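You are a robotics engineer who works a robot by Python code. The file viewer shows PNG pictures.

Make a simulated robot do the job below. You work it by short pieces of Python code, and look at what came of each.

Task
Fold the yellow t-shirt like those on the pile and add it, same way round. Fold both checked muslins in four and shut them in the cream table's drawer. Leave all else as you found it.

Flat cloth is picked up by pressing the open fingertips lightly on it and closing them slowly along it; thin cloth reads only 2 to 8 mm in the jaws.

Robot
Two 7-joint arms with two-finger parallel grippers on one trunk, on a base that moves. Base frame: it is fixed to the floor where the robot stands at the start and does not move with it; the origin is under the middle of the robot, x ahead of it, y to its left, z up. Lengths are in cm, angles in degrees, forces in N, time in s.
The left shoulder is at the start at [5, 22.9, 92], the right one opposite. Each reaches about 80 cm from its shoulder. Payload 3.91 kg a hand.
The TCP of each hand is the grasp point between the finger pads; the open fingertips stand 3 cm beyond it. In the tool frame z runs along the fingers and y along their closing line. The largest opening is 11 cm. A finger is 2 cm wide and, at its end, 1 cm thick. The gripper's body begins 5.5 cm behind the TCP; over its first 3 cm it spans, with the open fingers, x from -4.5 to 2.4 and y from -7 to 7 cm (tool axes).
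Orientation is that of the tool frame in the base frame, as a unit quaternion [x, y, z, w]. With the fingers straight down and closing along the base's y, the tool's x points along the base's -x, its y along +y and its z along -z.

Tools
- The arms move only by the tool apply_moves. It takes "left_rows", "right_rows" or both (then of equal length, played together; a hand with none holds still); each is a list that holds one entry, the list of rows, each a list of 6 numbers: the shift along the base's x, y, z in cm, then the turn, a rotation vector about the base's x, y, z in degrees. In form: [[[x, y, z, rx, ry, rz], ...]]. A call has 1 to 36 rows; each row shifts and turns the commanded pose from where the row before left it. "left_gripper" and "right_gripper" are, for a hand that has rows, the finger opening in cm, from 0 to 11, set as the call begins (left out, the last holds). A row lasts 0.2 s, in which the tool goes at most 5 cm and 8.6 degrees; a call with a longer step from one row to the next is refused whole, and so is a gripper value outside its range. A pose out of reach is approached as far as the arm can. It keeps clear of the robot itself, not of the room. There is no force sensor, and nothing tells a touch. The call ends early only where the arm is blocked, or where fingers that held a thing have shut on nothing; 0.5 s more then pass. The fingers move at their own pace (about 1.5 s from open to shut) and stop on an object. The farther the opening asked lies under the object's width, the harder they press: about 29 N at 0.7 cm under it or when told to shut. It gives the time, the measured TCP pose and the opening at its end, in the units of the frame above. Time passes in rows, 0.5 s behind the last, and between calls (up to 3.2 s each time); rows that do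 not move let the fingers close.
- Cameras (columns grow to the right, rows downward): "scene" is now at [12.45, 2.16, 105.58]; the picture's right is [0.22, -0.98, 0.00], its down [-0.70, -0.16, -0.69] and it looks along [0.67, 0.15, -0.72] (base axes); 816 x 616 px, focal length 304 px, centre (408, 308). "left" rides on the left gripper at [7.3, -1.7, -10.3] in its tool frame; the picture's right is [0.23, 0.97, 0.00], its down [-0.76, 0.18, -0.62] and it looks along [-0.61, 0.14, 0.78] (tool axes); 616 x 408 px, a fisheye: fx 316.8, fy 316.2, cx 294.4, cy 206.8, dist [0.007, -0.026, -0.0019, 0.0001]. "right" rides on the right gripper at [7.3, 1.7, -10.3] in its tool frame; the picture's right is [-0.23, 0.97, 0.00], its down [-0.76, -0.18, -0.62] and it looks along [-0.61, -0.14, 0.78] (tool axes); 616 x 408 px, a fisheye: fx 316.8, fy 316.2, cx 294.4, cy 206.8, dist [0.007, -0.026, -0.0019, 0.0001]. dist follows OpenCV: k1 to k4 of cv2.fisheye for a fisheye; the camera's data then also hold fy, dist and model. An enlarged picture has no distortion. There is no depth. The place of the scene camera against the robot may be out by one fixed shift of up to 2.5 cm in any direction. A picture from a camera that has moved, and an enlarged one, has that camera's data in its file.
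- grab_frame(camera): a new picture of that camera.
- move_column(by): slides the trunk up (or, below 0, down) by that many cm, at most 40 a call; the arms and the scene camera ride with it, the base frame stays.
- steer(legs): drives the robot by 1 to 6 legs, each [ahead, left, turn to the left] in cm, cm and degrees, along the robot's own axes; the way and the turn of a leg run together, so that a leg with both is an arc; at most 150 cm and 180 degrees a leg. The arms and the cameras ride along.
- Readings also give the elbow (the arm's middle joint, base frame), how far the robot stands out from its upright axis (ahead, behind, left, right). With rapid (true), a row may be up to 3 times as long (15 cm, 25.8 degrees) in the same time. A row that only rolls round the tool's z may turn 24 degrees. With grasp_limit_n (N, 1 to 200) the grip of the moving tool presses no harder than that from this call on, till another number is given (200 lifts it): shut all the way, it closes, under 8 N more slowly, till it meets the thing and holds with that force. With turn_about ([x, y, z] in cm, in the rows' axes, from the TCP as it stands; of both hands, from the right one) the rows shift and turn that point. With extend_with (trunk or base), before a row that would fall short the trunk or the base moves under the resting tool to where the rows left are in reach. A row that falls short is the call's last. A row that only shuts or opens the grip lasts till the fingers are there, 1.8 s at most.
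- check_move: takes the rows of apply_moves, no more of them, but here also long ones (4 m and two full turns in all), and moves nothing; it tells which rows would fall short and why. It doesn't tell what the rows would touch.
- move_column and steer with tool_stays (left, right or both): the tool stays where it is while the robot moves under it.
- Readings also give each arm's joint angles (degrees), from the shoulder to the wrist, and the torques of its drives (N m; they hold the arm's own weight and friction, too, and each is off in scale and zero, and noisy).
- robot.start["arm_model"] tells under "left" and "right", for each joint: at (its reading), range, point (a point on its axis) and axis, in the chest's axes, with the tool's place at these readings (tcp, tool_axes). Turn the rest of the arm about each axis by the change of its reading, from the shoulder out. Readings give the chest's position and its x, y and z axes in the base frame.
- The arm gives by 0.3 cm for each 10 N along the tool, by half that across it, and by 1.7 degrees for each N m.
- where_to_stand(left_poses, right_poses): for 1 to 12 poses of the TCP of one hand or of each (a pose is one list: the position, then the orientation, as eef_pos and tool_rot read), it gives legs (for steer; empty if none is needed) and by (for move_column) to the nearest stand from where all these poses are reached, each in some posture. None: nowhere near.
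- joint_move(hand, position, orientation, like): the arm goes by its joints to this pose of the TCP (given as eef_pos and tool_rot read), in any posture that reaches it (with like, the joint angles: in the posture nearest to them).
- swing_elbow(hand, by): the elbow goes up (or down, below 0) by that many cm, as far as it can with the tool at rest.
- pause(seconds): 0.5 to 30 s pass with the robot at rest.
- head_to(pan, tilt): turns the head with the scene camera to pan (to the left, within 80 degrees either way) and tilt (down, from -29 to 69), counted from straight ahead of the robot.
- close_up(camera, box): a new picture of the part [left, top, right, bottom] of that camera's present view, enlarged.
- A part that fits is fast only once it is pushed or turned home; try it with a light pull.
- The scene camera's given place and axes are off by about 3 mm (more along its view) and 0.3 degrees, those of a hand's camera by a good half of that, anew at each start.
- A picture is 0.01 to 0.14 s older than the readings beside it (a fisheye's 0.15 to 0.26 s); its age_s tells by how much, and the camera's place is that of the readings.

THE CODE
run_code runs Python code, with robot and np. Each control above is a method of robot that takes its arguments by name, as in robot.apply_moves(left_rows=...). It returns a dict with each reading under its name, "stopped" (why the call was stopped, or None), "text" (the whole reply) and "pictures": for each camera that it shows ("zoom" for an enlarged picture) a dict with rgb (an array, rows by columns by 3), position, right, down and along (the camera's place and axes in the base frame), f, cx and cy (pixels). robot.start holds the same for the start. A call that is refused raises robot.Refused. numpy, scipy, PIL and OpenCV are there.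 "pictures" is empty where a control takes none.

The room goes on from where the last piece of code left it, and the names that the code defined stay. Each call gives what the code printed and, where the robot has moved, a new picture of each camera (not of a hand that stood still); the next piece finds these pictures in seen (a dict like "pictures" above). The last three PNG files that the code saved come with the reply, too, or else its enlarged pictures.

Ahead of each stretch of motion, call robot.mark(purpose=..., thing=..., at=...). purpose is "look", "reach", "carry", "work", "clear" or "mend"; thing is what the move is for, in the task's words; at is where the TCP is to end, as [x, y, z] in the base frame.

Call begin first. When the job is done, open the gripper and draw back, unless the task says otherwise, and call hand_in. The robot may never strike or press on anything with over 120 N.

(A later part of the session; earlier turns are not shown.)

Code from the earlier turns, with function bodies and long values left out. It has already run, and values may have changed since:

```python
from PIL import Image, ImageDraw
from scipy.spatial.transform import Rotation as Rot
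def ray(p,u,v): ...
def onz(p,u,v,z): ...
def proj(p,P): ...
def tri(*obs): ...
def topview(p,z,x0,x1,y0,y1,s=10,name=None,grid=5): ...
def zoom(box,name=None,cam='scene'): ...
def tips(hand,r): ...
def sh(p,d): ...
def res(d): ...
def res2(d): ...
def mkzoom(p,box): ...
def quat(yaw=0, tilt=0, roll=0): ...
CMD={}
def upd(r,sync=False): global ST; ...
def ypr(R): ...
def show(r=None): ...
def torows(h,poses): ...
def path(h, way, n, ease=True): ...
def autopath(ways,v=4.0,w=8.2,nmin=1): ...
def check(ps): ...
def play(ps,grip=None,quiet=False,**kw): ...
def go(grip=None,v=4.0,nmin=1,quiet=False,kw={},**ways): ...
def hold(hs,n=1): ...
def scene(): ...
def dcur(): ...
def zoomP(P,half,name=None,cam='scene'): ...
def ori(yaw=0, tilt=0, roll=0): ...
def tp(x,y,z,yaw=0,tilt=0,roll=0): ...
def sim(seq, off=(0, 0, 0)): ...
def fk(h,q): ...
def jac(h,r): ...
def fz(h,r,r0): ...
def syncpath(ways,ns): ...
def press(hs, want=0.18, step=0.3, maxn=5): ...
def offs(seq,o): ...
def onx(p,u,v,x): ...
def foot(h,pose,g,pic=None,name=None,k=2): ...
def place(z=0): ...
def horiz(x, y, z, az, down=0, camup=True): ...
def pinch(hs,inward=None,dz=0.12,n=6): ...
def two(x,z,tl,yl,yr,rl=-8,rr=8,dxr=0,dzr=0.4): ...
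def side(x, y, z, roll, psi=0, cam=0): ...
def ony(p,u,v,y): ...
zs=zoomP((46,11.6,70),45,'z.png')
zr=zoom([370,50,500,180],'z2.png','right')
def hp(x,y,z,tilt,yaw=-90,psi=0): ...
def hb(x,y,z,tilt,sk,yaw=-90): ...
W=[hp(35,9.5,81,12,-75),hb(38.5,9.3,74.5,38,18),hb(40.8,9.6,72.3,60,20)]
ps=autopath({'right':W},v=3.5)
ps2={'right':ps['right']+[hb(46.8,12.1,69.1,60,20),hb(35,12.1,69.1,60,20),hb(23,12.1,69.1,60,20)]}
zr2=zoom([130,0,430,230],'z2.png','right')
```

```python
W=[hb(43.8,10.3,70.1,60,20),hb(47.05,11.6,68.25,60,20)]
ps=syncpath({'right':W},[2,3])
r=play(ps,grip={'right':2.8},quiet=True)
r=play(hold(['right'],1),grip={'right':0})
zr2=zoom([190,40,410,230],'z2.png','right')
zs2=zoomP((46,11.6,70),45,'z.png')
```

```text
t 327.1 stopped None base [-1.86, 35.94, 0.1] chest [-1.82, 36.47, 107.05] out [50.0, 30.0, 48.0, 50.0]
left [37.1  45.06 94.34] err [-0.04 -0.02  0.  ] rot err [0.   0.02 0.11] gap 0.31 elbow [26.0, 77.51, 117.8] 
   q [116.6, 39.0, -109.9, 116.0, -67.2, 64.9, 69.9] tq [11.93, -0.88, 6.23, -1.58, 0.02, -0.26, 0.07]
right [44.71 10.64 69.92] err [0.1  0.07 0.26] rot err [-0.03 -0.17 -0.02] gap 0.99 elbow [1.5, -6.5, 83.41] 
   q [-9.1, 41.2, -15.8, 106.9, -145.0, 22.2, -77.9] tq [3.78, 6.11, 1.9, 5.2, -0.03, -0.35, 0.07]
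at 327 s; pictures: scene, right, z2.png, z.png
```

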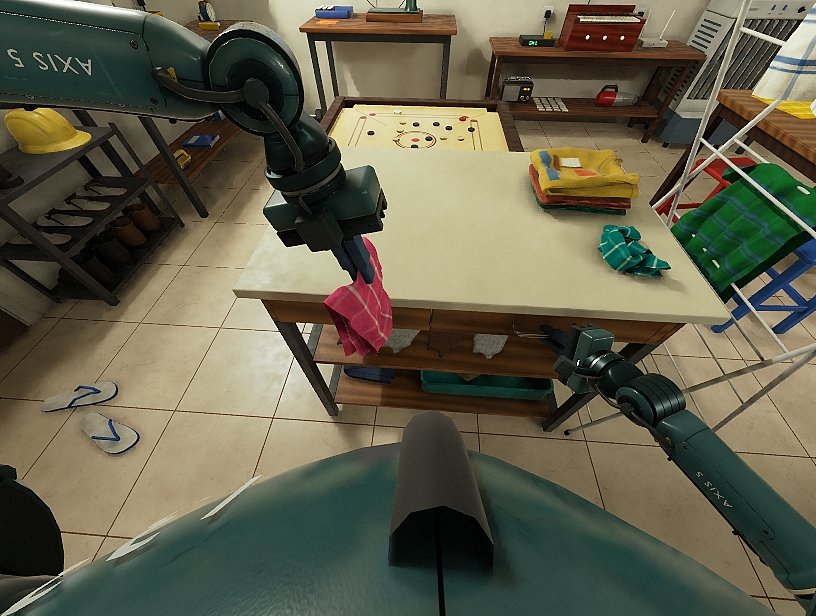

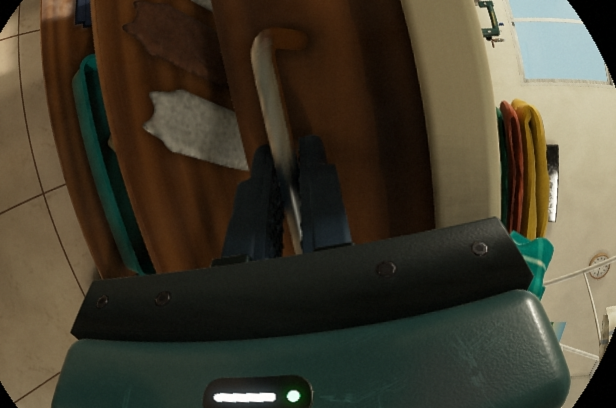

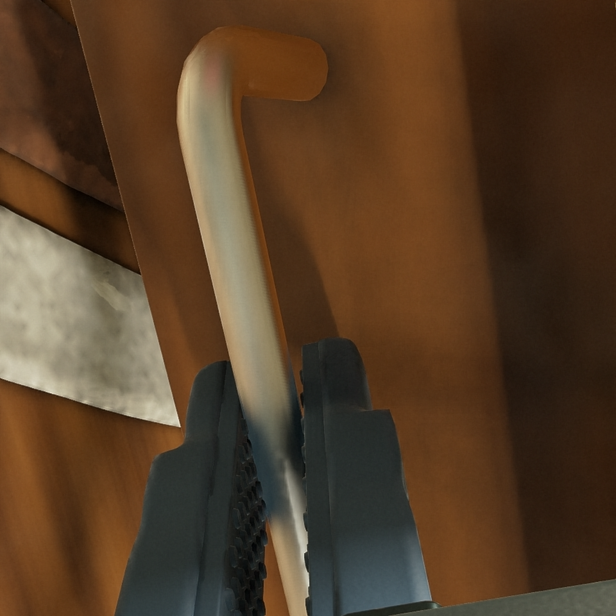

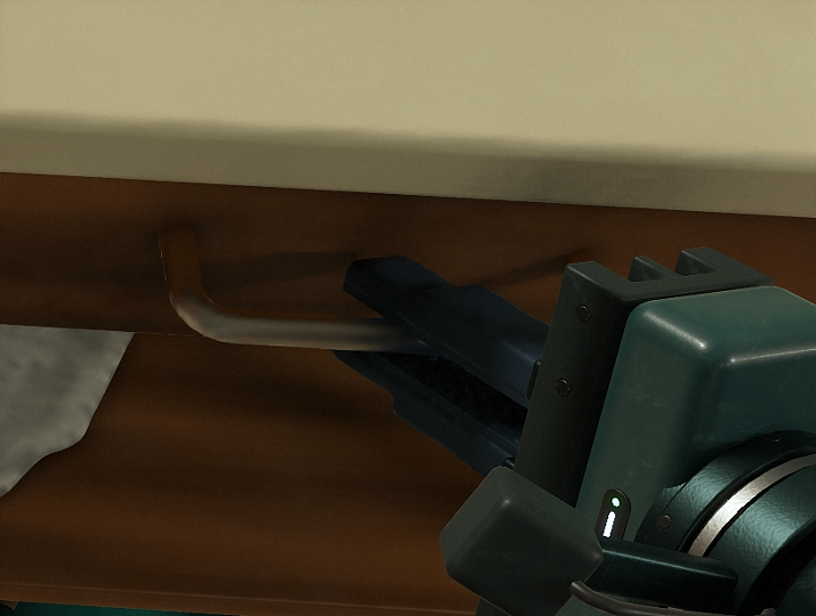

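```python
robot.mark(purpose='work',thing='drawer of the cream table',at=[20.7,10.6,70])
P,R=CMD['right']
d=[0.3,0.9,1.9,3.4,5.4,7.6,9.8,12,14.2,16.2,18,19.5,20.8,21.9,22.8,23.5,24]
W=[(P+np.array([-a,0.08,0.35]),R) for a in d]
print(check({'right':W}))
r=play({'right':W})
zs2=zoomP((38,11.6,68),120,'z.png')
```

```text
every row is in reach
t 330.8 stopped None base [-1.86, 35.94, 0.1] chest [-1.72, 36.43, 107.16] out [49.0, 30.0, 48.0, 48.0]
left [37.19 45.03 94.3 ] err [ 0.05 -0.05 -0.04] rot err [0.   0.13 0.1 ] gap 0.31 elbow [26.0, 77.51, 117.8] 
   q [116.5, 39.0, -110.0, 116.1, -67.3, 64.8, 70.0] tq [12.08, -0.73, 6.07, -1.42, 0.01, -0.24, 0.06]
right [21.2  10.58 69.85] err [ 0.59 -0.07 -0.16] rot err [-0.36 -0.17 -0.12] gap 0.99 elbow [-18.2, -5.01, 94.59] 
   q [-64.4, 36.4, 3.3, 128.8, -141.0, -0.3, -97.8] tq [-7.23, 1.48, -1.42, 8.11, -0.1, -0.63, 0.19]
at 331 s; pictures: scene, right, z.png
```

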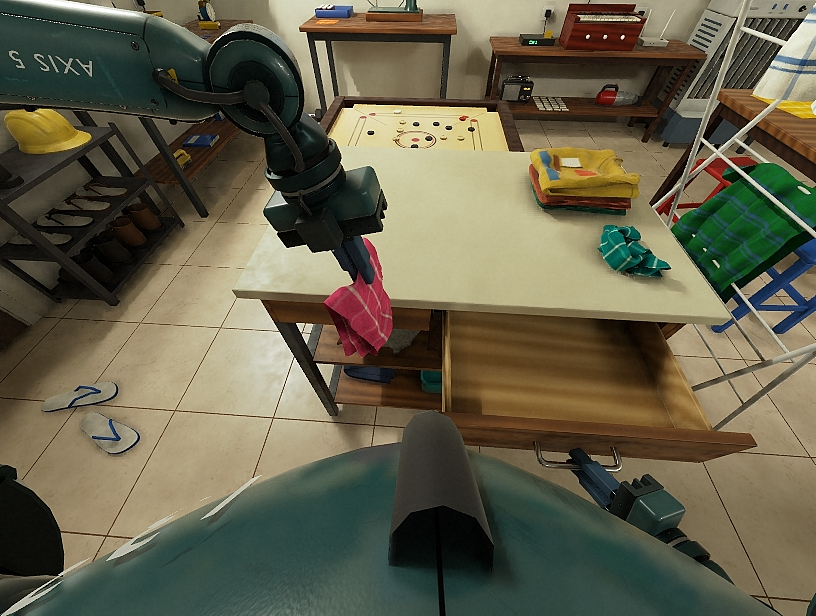

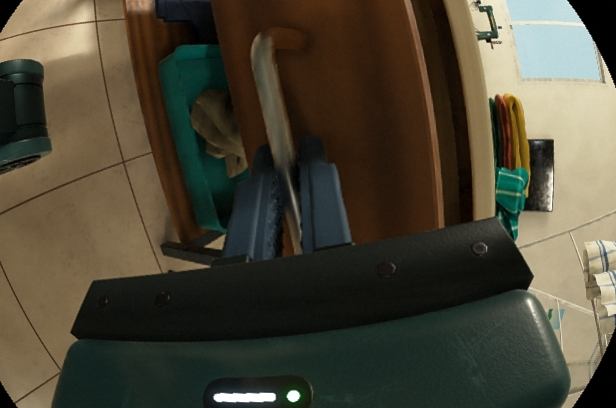

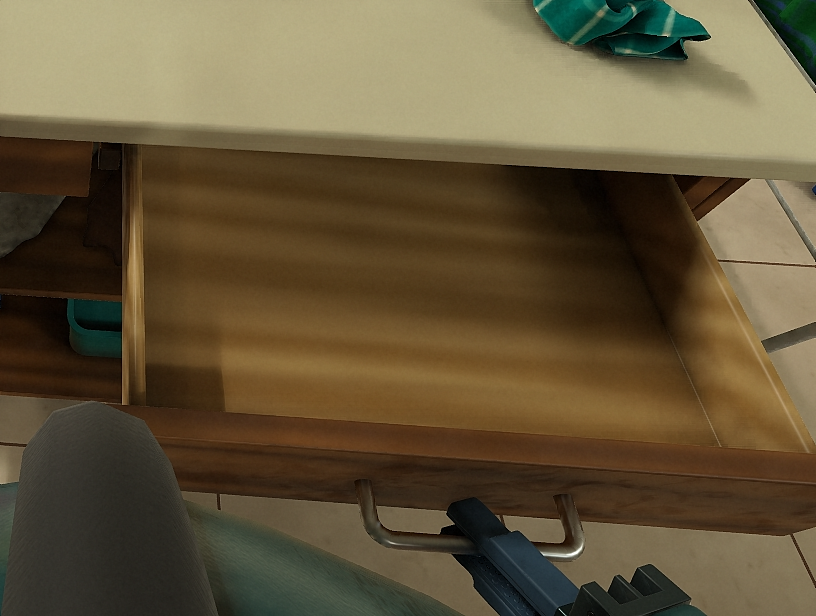

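```python
xf=25.7
print('panel top outer',onx(zs2,430,452,xf).round(2),'bottom',onx(zs2,430,508,xf).round(2))
zt=onx(zs2,430,452,xf)[2]
print('panel top inner',onz(zs2,430,427,zt).round(2))
for zw in (71.5,72.5,73.5):
    print(zw,'left wall',onz(zs2,122,402,zw).round(1),onz(zs2,145,402,zw).round(1),onz(zs2,143,150,zw).round(1),'right wall',onz(zs2,802,450,zw).round(1),onz(zs2,668,178,zw).round(1))
for zf in (64,64.5,65,65.5,66,66.5): print(zf,onz(zs2,720,445,zf).round(2),onz(zs2,672,340,zf).round(2))
print('table edge',onz(zs2,430,135,77.5).round(1))
pl=robot.grab_frame(camera='left')['pictures']['left']
Image.fromarray(pl['rgb']).resize((1232,816)).save('l.png')
```

```text
panel top outer [25.7  15.68 74.78] bottom [25.7  11.16 63.25]
panel top inner [27.11 15.35 74.78]
71.5 left wall [28.4 32.7 71.5] [28.5 31.2 71.5] [48.4 31.1 71.5] right wall [28.5 -8.3 71.5] [48.7 -8.7 71.5]
72.5 left wall [28.1 32.8 72.5] [28.2 31.4 72.5] [47.6 31.3 72.5] right wall [28.2 -7.3 72.5] [47.9 -7.8 72.5]
73.5 left wall [27.7 32.8 73.5] [27.8 31.5 73.5] [46.9 31.4 73.5] right wall [27.8 -6.4 73.5] [47.1 -6.8 73.5]
64 [31.16 -9.69 64.  ] [38.93 -9.66 64.  ]
64.5 [30.99 -9.27 64.5 ] [38.69 -9.24 64.5 ]
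65 [30.81 -8.86 65.  ] [38.44 -8.83 65.  ]
65.5 [30.63 -8.44 65.5 ] [38.19 -8.41 65.5 ]
66 [30.45 -8.03 66.  ] [37.94 -8.   66.  ]
66.5 [30.27 -7.61 66.5 ] [37.69 -7.59 66.5 ]
table edge [46.6 11.9 77.5]
at 331 s; pictures: l.png
```

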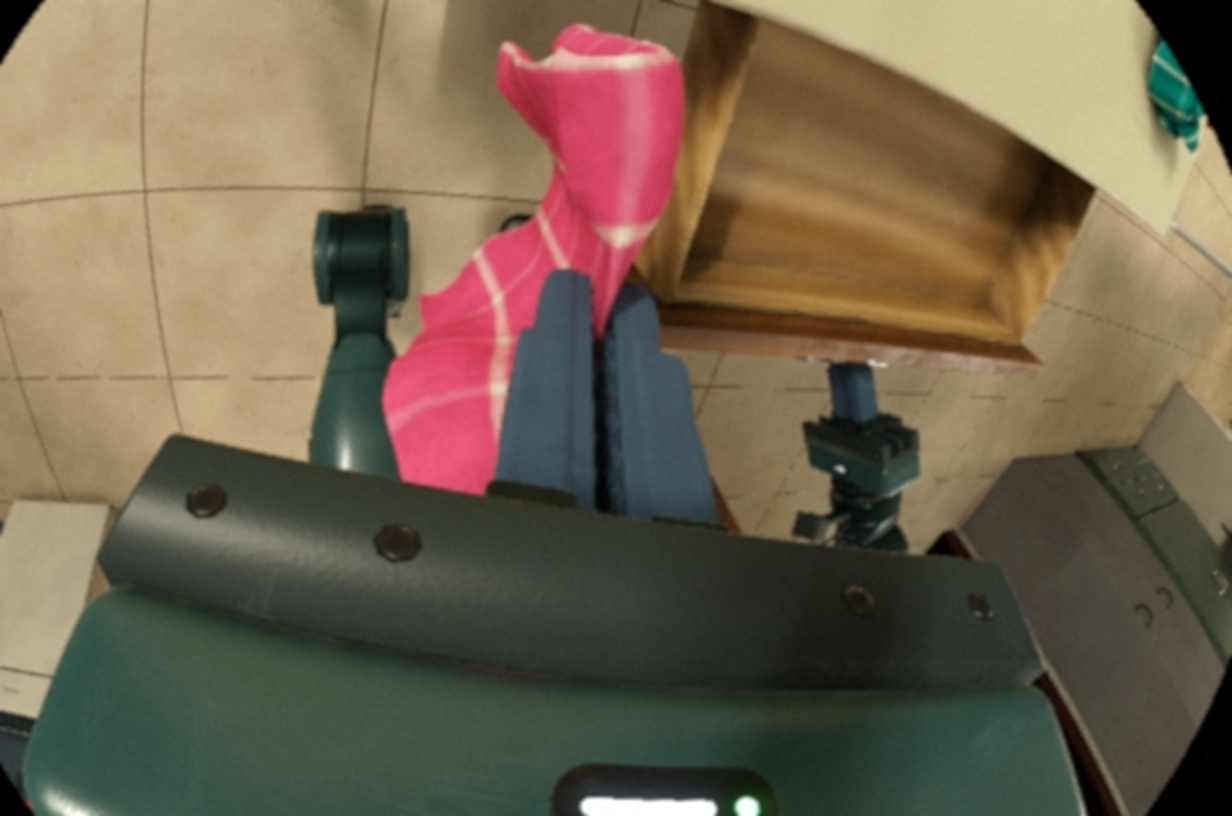

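```python
zl=zoom([310,0,400,180],'z.png','left')
for nm,uv in {'floor L back':(377,10),'floor L front':(345,131),'wall top back':(354,3),'floor front mid':(420,140),'floor R front':(497,147),'floor R back':(533,83)}.items():
    print(nm,ony(pl,*uv,31.3).round(1) if 'R' not in nm and 'mid' not in nm else '',onz(pl,*uv,64.8).round(1))
```

```text
floor L back [45.1 31.3 71.6] [45.2 27.5 64.8]
floor L front [30.4 31.3 73.3] [26.5 26.3 64.8]
wall top back [45.2 31.3 65.5] [45.2 31.  64.8]
floor front mid  [26.9 11.2 64.8]
floor R front  [ 28.9 -11.8  64.8]
floor R back  [ 45.8 -13.8  64.8]
at 331 s; pictures: z.png
```

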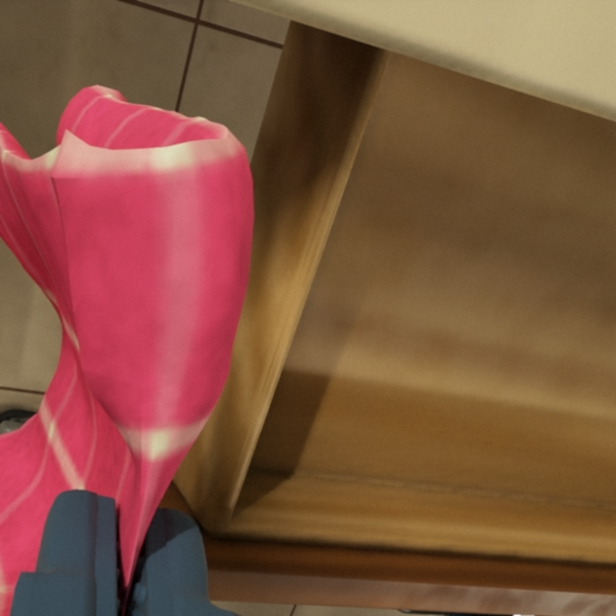

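```python
zl=zoom([470,70,570,190],'z.png','left')
Image.fromarray((255*(zl['rgb']/255.)**0.7).astype('uint8')).save('z.png')
zs3=zoomP((35,-7,68),50,'z2.png')
```

```text
at 331 s; pictures: z.png, z2.png
```

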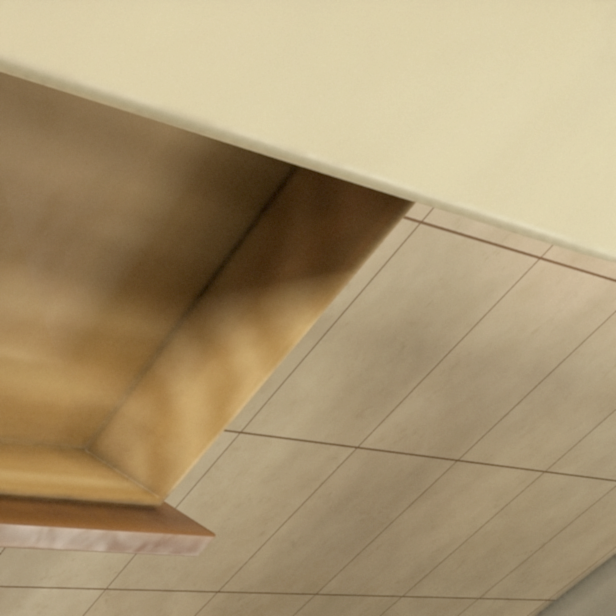

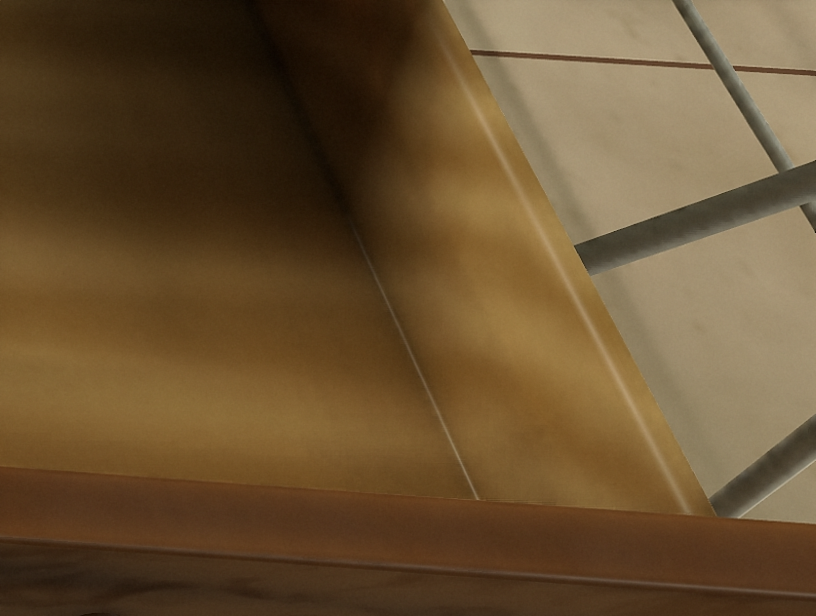

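```python
def line2(a,b):
    def pln(p,u1,u2):
        o,d1=ray(p,*u1);o,d2=ray(p,*u2);n=np.cross(d1,d2);n/=np.linalg.norm(n);return n,n@o
    n1,c1=pln(*a);n2,c2=pln(*b)
    return [np.linalg.solve(np.array([n1,n2,[1,0,0]]),[c1,c2,x]).round(2) for x in (30,40)]
print('floor edge',line2((zl,(88,450),(296,170)),(zs3,(479,499),(356,232))))
print('wall top',line2((zl,(160,500),(408,203)),(zs3,(686,511),(445,50))))
print('corner',onz(zl,88,450,65.3))
```

```text
floor edge [array([30.  , -6.79, 67.53]), array([40.  , -6.89, 67.33])]
wall top [array([30.  , -6.8 , 73.36]), array([40.  , -6.97, 73.11])]
corner [ 27.27 -10.28  65.3 ]
at 331 s; pictures: none, as the robot has not moved
```

```python
W=[side(36,28,88,-22,0,180),side(35.5,13,83,-28,0,180),side(35.5,8,78.5,-28,0,180)]
W2=[side(35.5,11,74.8,-30,0,180),side(35.5,15,71,-33,0,180),side(35.5,18.2,67.5,-35,0,180)]
print(sim([{'left':s} for s in W+W2]))
```

```text
every row is in reach
at 331 s; pictures: scene
```

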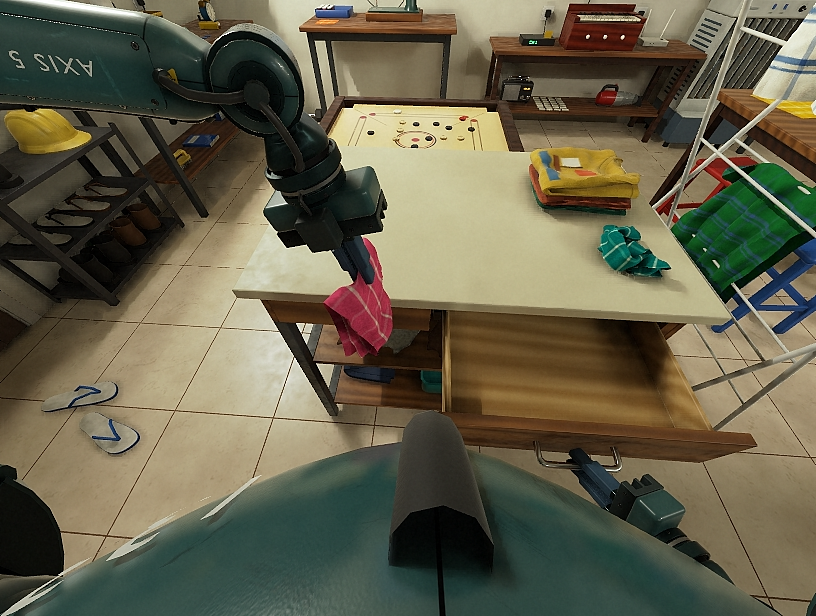

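```python
robot.mark(purpose='carry',thing='pink checked muslin',at=[35.5,9.4,82])
W=[side(36,28,88,-22,0,180),side(35.5,13,83,-28,0,180),side(35.5,8,79.3,-28,0,180)]
P,R=CMD['right']
ps=autopath({'left':W,'right':[(P+[0.6,-0.05,-0.1],R)]},v=3.5)
r=play(ps)
pl2=robot.grab_frame(camera='left')['pictures']['left']
Image.fromarray(pl2['rgb']).resize((1232,816)).save('l.png')
zs=zoomP((35,10,72),80,'z.png')
```

```text
t 334.5 stopped None base [-1.86, 35.94, 0.1] chest [-1.78, 36.43, 107.17] out [48.0, 30.0, 30.0, 48.0]
left [35.49  9.48 82.01] err [-0.01  0.07  0.06] rot err [ 0.12  0.22 -0.06] gap 0.31 elbow [31.58, 46.91, 107.6] 
   q [92.2, -20.4, -109.3, 67.6, -77.2, 44.5, 84.4] tq [13.26, 1.12, 6.37, -0.77, 0.0, -0.47, 0.02]
right [21.19 10.58 69.86] err [-0.02 -0.02 -0.05] rot err [-0.21  0.04 -0.09] gap 0.99 elbow [-18.2, -5.01, 94.59] 
   q [-64.3, 36.5, 3.3, 128.8, -140.9, 0.1, -97.7] tq [-3.13, 1.82, 0.43, 7.68, -0.01, -1.13, 0.17]
at 336 s; pictures: scene, left, l.png, z.png
```

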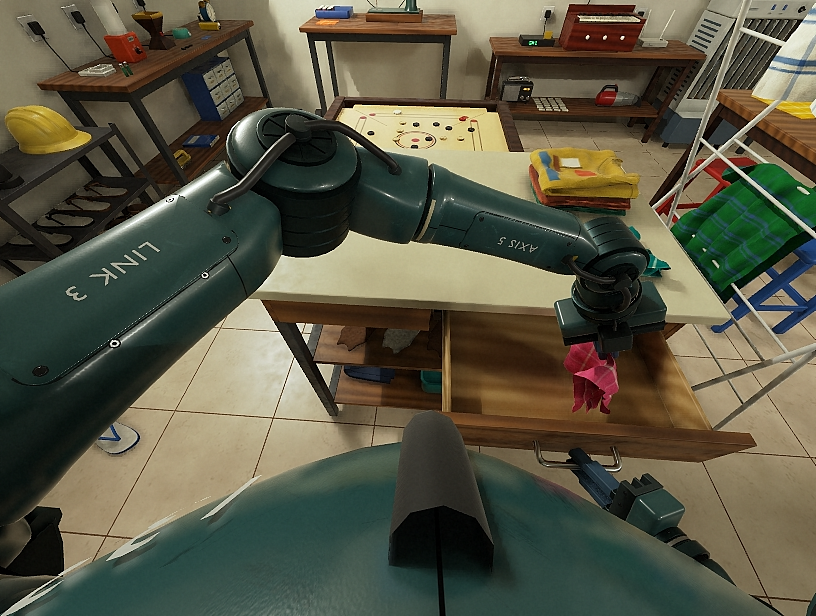

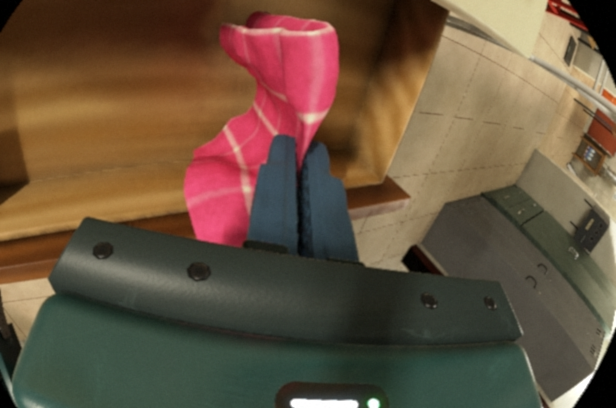

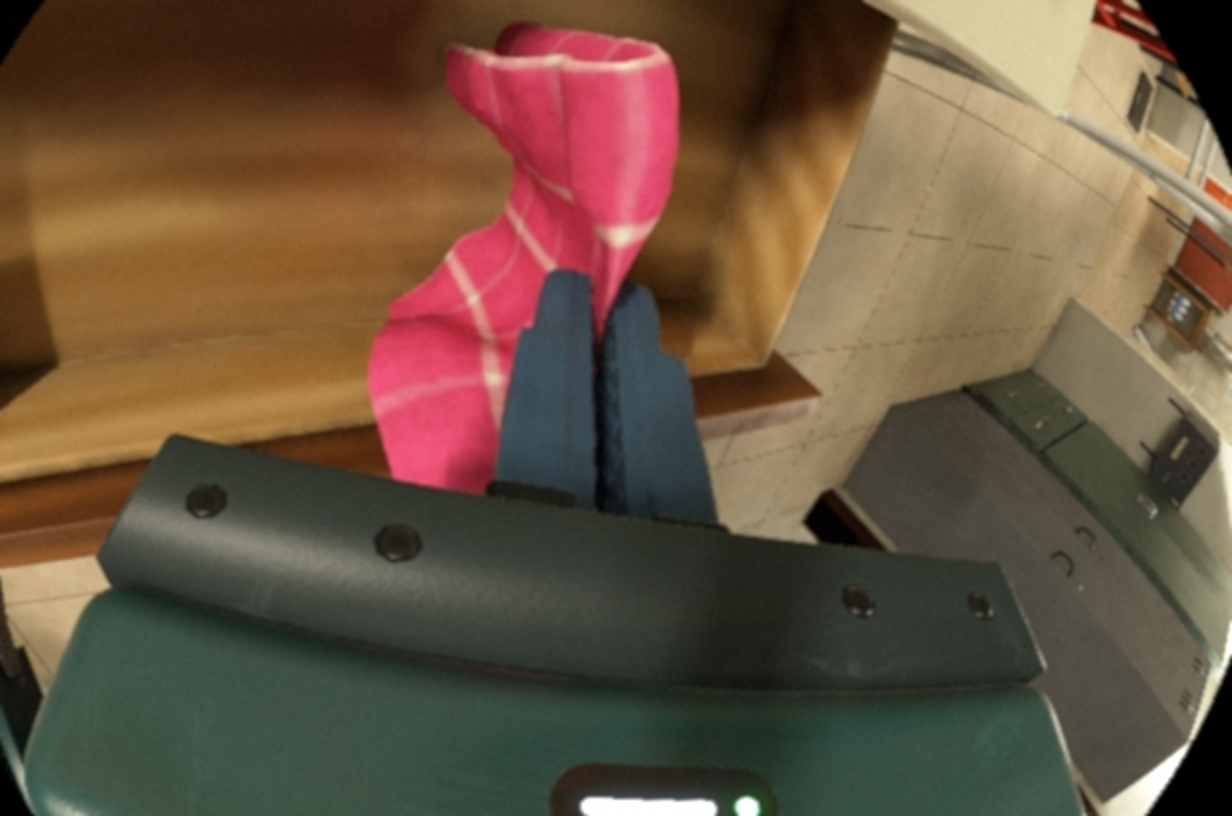

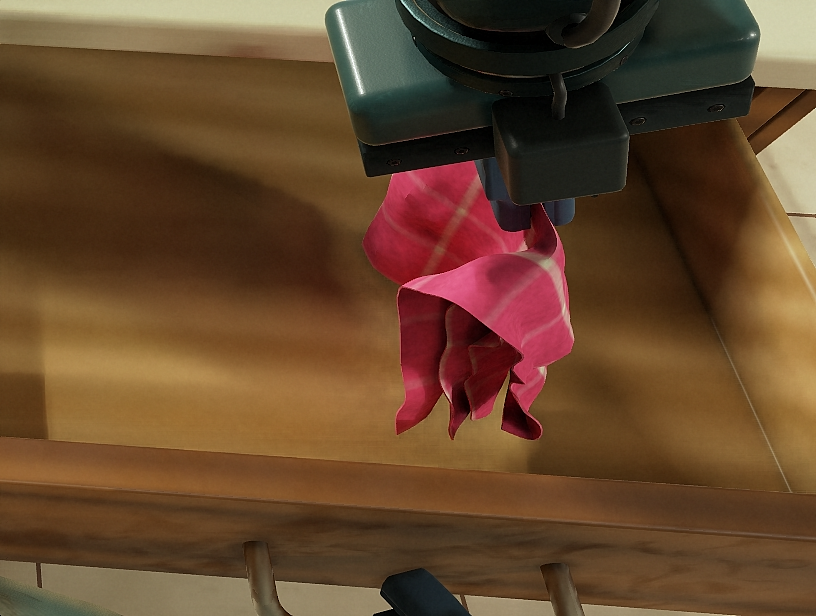

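```python
zl3=zoom([330,110,430,230],'z.png','left')
print('top corner',tri((zl,160,500),(pl2,382,182)),'panel tip',tri((zl,213,535),(pl2,410,197.5)))
for x in (26.6,27.1,27.6): print(x,onx(pl2,28.5,181.5,x).round(2),onx(pl2,150,167,x).round(2))
```

```text
top corner (array([28.01, -7.02, 73.47]), [0.2, 0.2]) panel tip (array([27.29, -9.71, 75.76]), [0.05, 0.05])
26.6 [26.6  25.41 65.48] [26.6  13.52 65.94]
27.1 [27.1  25.11 66.25] [27.1  13.59 66.69]
27.6 [27.6  24.81 67.02] [27.6  13.66 67.45]
at 336 s; pictures: z.png
```

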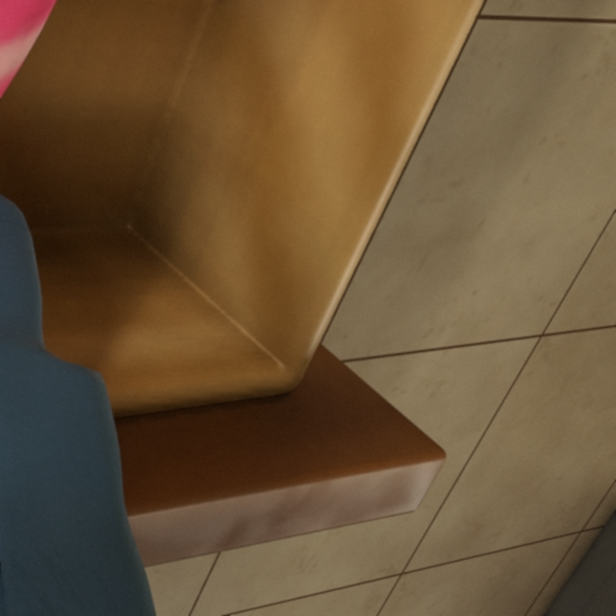

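```python
print('floor corner',tri((zl,88,450),(zl3,128,226)),'top inner',tri((zl,158,496),(zl3,286,370)),'panel tip',tri((zl,213,535),(zl3,445,455)))
print('edge L2/scene',line2((zl3,(128,226),(207,5)),(zs3,(479,499),(356,232))))
# corner is plumb under the top inner corner
T=tri((zl,158,496),(zl3,286,370))[0];print(onx(zl3,128,226,T[0]),ony(zl3,128,226,T[1]))
```

```text
floor corner (array([28.2 , -6.78, 67.67]), [0.14, 0.14]) top inner (array([28.2 , -6.79, 73.32]), [0.19, 0.19]) panel tip (array([27.21, -9.97, 75.67]), [0.09, 0.09])
edge L2/scene [array([30.  , -5.6 , 68.95]), array([40.  , -6.59, 67.68])]
[28.2  -6.66 67.93] [28.12 -6.79 67.79]
at 336 s; pictures: none, as the robot has not moved
```

```python
robot.mark(purpose='carry',thing='pink checked muslin',at=[36.2,21,72])
W=[side(35.8,10.2,77.7,-29,0,180),side(36,13.3,75.3,-31,0,180),side(36.2,16.8,72.2,-33,0,180),side(36.2,19.3,69.7,-35,0,180)]
ps=syncpath({'left':W},[3,3,3,3])
r=play(ps)
zs=zoomP((36,14,68),70,'z.png')
```

```text
t 338.3 stopped None base [-1.86, 35.94, 0.1] chest [-1.8, 36.43, 106.83] out [48.0, 30.0, 30.0, 48.0]
left [36.12 21.13 72.17] err [-0.08  0.11  0.01] rot err [-0.17  0.07  0.22] gap 0.31 elbow [33.99, 57.28, 104.09] 
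   q [86.9, -1.0, -122.8, 87.5, -92.2, 21.9, 90.1] tq [14.09, -0.24, 6.08, 0.18, -0.05, -0.48, 0.04]
right [21.19 10.58 69.87] err [-0.02 -0.02 -0.04] rot err [-0.17  0.06  0.03] gap 0.99 elbow [-18.29, -5.1, 94.38] 
   q [-64.8, 36.5, 3.9, 129.5, -140.8, 0.5, -97.5] tq [-2.98, 3.0, 0.36, 7.4, 0.09, -1.14, 0.26]
at 338 s; pictures: scene, left, z.png
```

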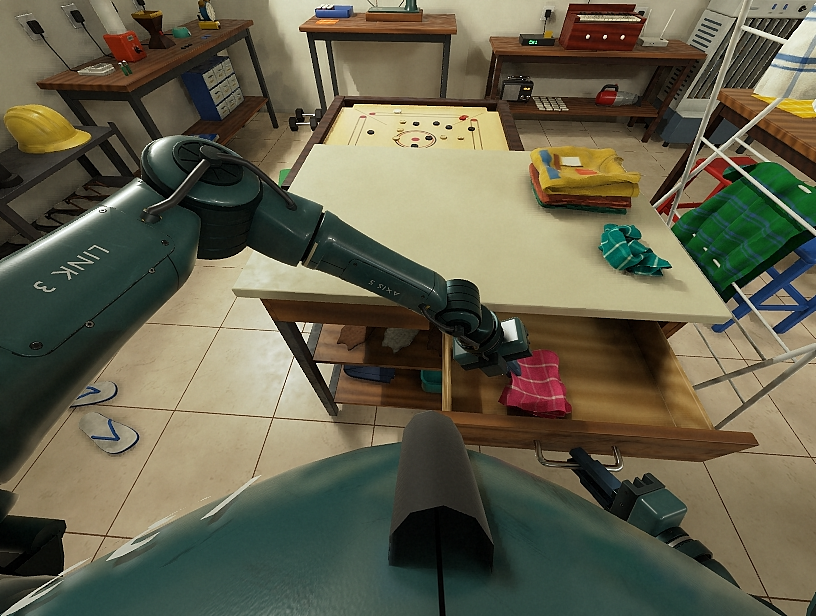

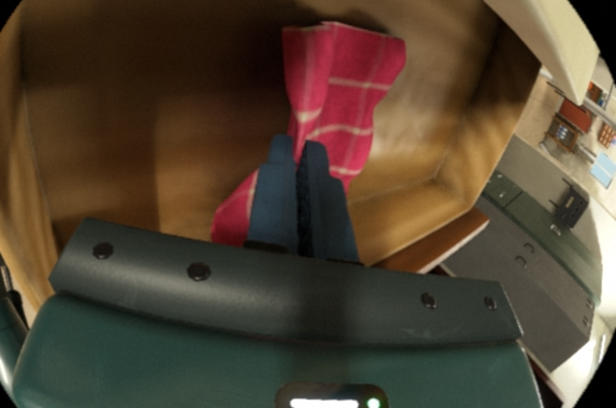

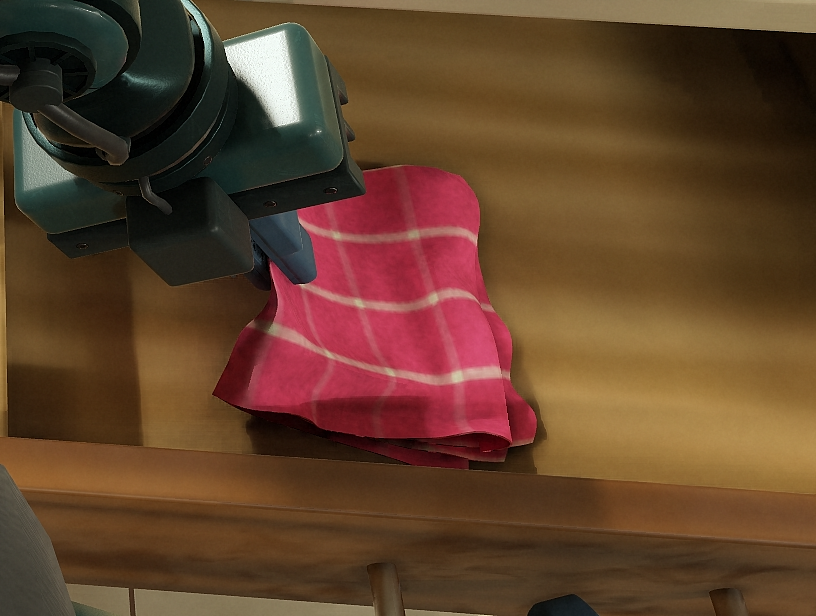

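```python
zs_a=zoomP((61,-4,79),38,'z.png')
prA=robot.grab_frame(camera='right')['pictures']['right']
zr_a=zoom([485,160,545,220],'z2.png','right')
```

```text
at 338 s; pictures: z.png, z2.png
```

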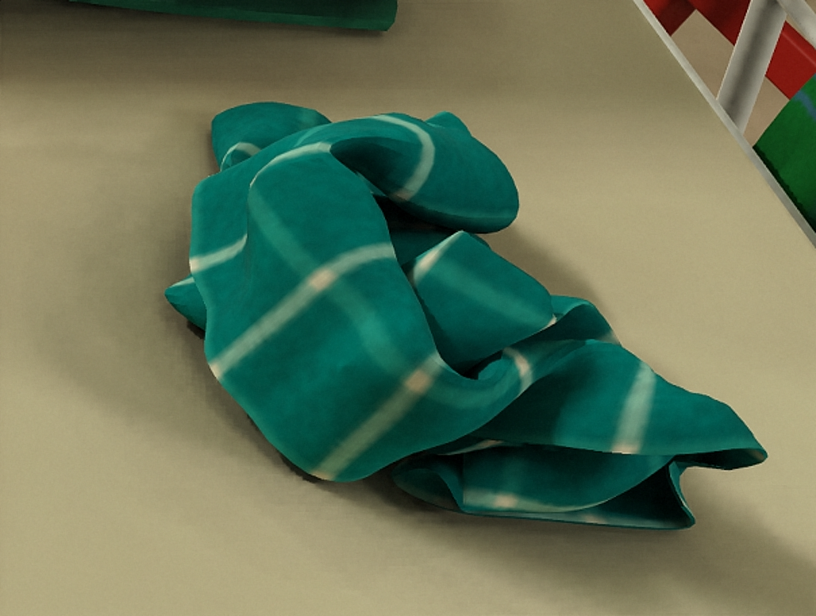

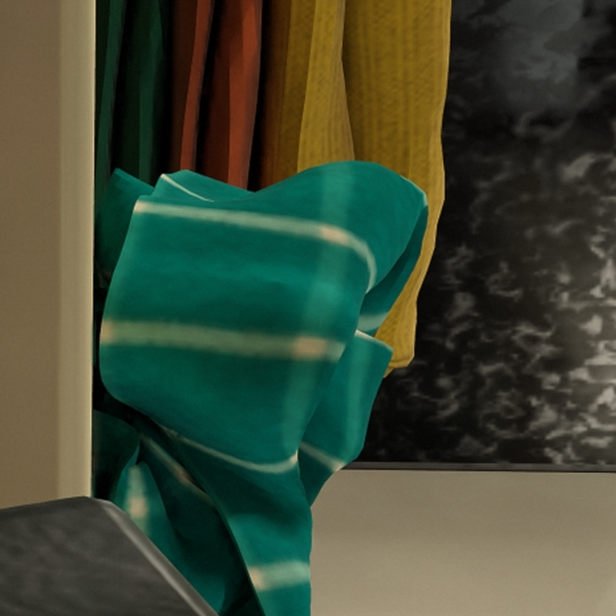

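```python
def hb2(x,y,z,tilt,sk,yaw):
    R=Rot.from_euler('z',sk,degrees=True)*ori(yaw,tilt,0);return (np.array([x,y,z],float)-3*R.as_matrix()[:,2],R)
cands={
'a':[hb(20.8,9.5,70.5,60,24),hb(20,1,77,58,35),hb2(29,-6,85,55,35,-85),hb2(44,-5,90,35,25,-50),tp(53,-3,90,yaw=0,tilt=15)],
'b':[hb(20.8,9.5,70.5,60,24),hb(21,3,78,60,40),hb2(33,-3,85,55,40,-90),hb2(46,-3,90,35,40,-60),tp(53,-3,90,yaw=-10,tilt=15)],
}
for k,W in cands.items():
    ps=autopath({'right':W},v=4.5);print(k,len(ps['right']),check(ps))
```

```text
a 21 every row is in reach
b 20 every row is in reach
at 338 s; pictures: scene
```

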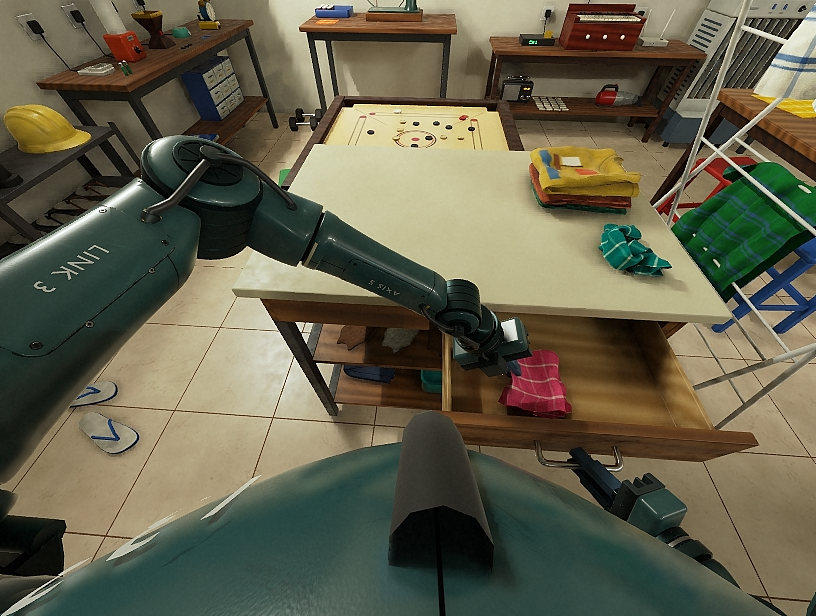

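```python
robot.mark(purpose='clear',thing='pink checked muslin',at=[36,24,80])
P,R=CMD['right']
L0=[side(36.2,19.5,69.5,-35,0,180),side(36.2,19.5,69.5,-35,0,180),side(36.2,19.7,69.7,-34,0,180)]
r=play({'left':L0,'right':[(P,R)]*3},grip={'left':2.0,'right':2.8},quiet=True)
L=[side(36.2,20.3,70.5,-31,0,180),side(36.1,21.4,72.8,-27,0,180),side(36,24,79,-25,0,170),side(38,36,89,-35,0,140),side(40,46,93,-50,10,110)]
ps=syncpath({'left':L,'right':cands['b']},[2,4,4,6,6])
print(check(ps),max(np.linalg.norm(np.array(torows(h,ps[h]))[:,3:],axis=1).max() for h in ps),max(np.linalg.norm(np.array(torows(h,ps[h]))[:,:3],axis=1).max() for h in ps))
```

```text
every row is in reach 5.987953376610464 4.600832888275969
at 339 s; pictures: scene, right, left
```

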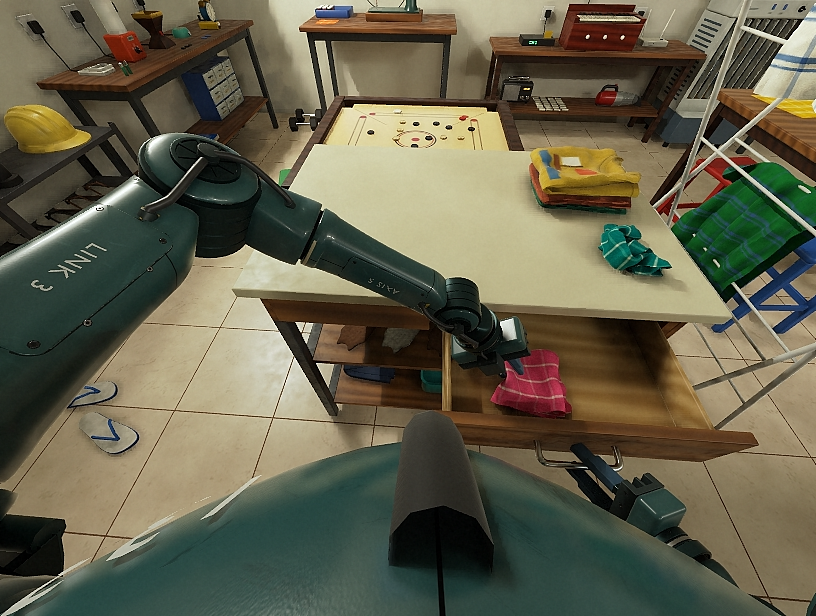

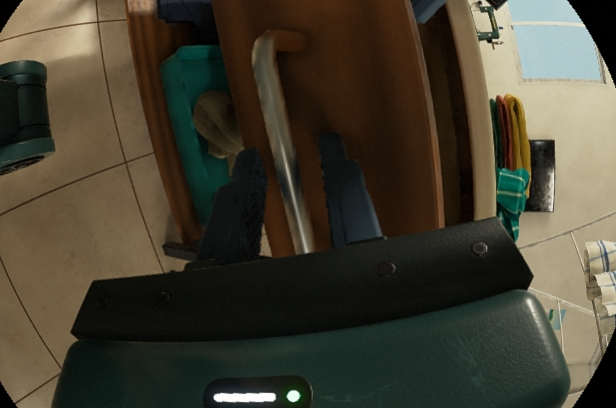

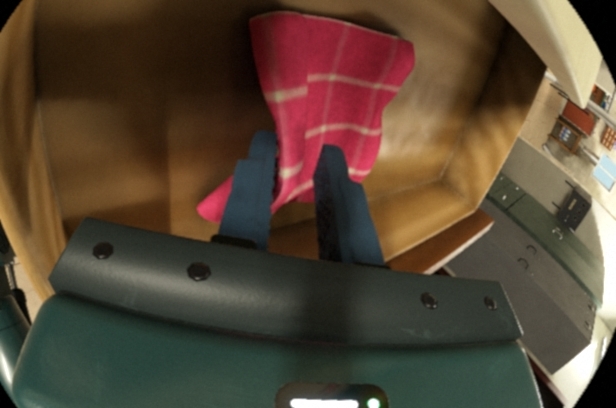

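```python
robot.mark(purpose='reach',thing='teal checked muslin',at=[52.2,-3,92.9])
r=play(ps)
zs=zoomP((36,15,68),60,'z.png')
prB=robot.grab_frame(camera='right')['pictures']['right']
zrB=zoomP((61,-4,79),105,'z2.png','right')
```

```text
t 345.2 stopped None base [-1.86, 35.93, 0.1] chest [-1.79, 36.45, 107.06] out [57.0, 30.0, 56.0, 53.0]
left [39.58 48.39 94.99] err [-0.02  0.13  0.06] rot err [-0.19 -0.11 -0.11] gap 2.01 elbow [18.49, 86.3, 108.3] 
   q [95.5, 63.8, -96.3, 119.7, -60.9, 43.6, -17.1] tq [10.69, -1.05, 6.53, 0.13, 0.21, -0.57, 0.1]
right [52.16 -2.89 92.93] err [-0.06  0.11  0.03] rot err [-0.05 -0.23 -0.08] gap 2.79 elbow [19.3, -9.3, 120.61] 
   q [-44.9, 130.7, 27.9, 86.8, -64.3, 55.3, -151.1] tq [11.89, 5.94, 4.5, -1.06, -0.25, -0.52, 0.12]
at 345 s; pictures: scene, right, left, z.png, z2.png
```

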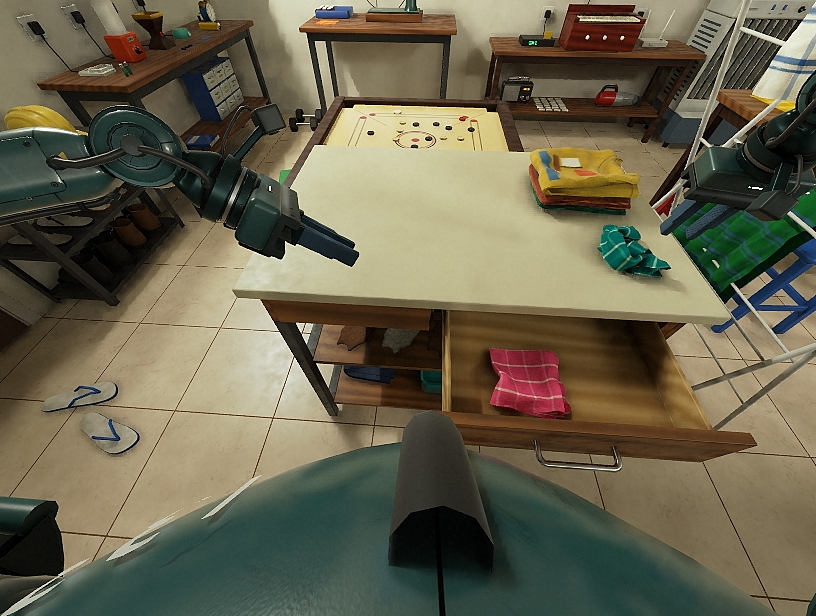

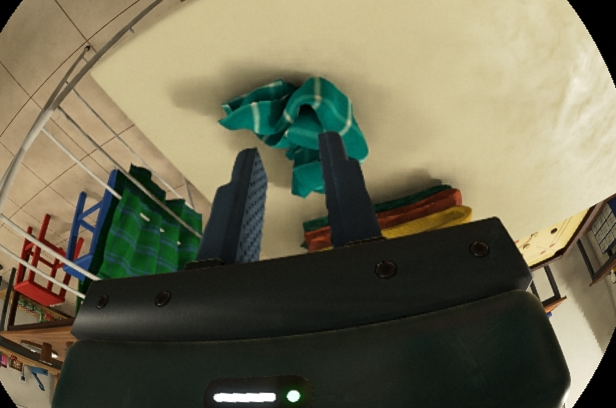

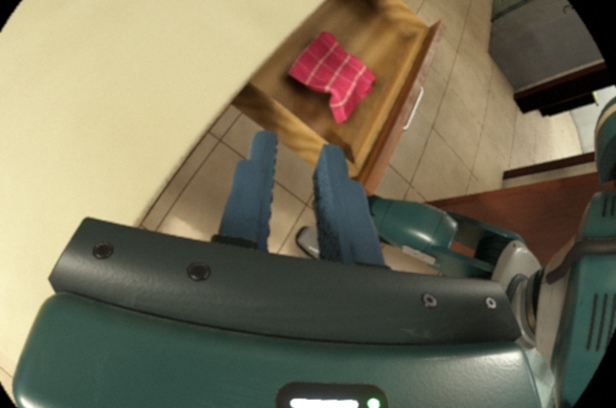

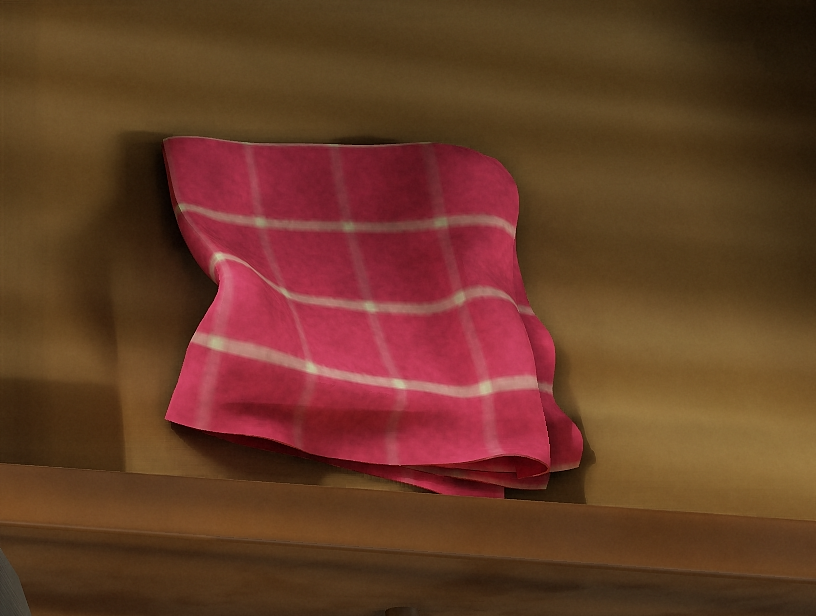

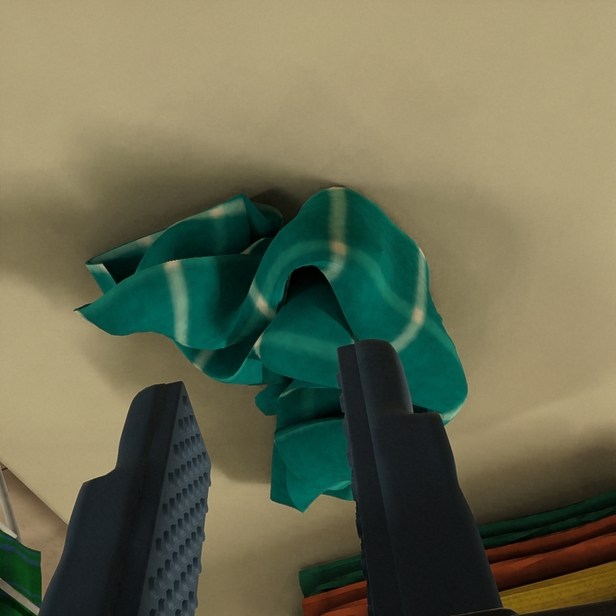

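```python
zrB1=zoom([205,70,305,170],'z.png','right')
zrB2=zoom([275,65,385,175],'z2.png','right')
zrB3=zoom([270,125,350,205],'z3.png','right')
for n,z_ in (('z.png',zrB1),('z2.png',zrB2),('z3.png',zrB3)):
    Image.fromarray((255*(z_['rgb']/255.)**0.7).astype('uint8')).resize((924,924),Image.BICUBIC).save(n)
```

```text
at 345 s; pictures: z.png, z2.png, z3.png
```

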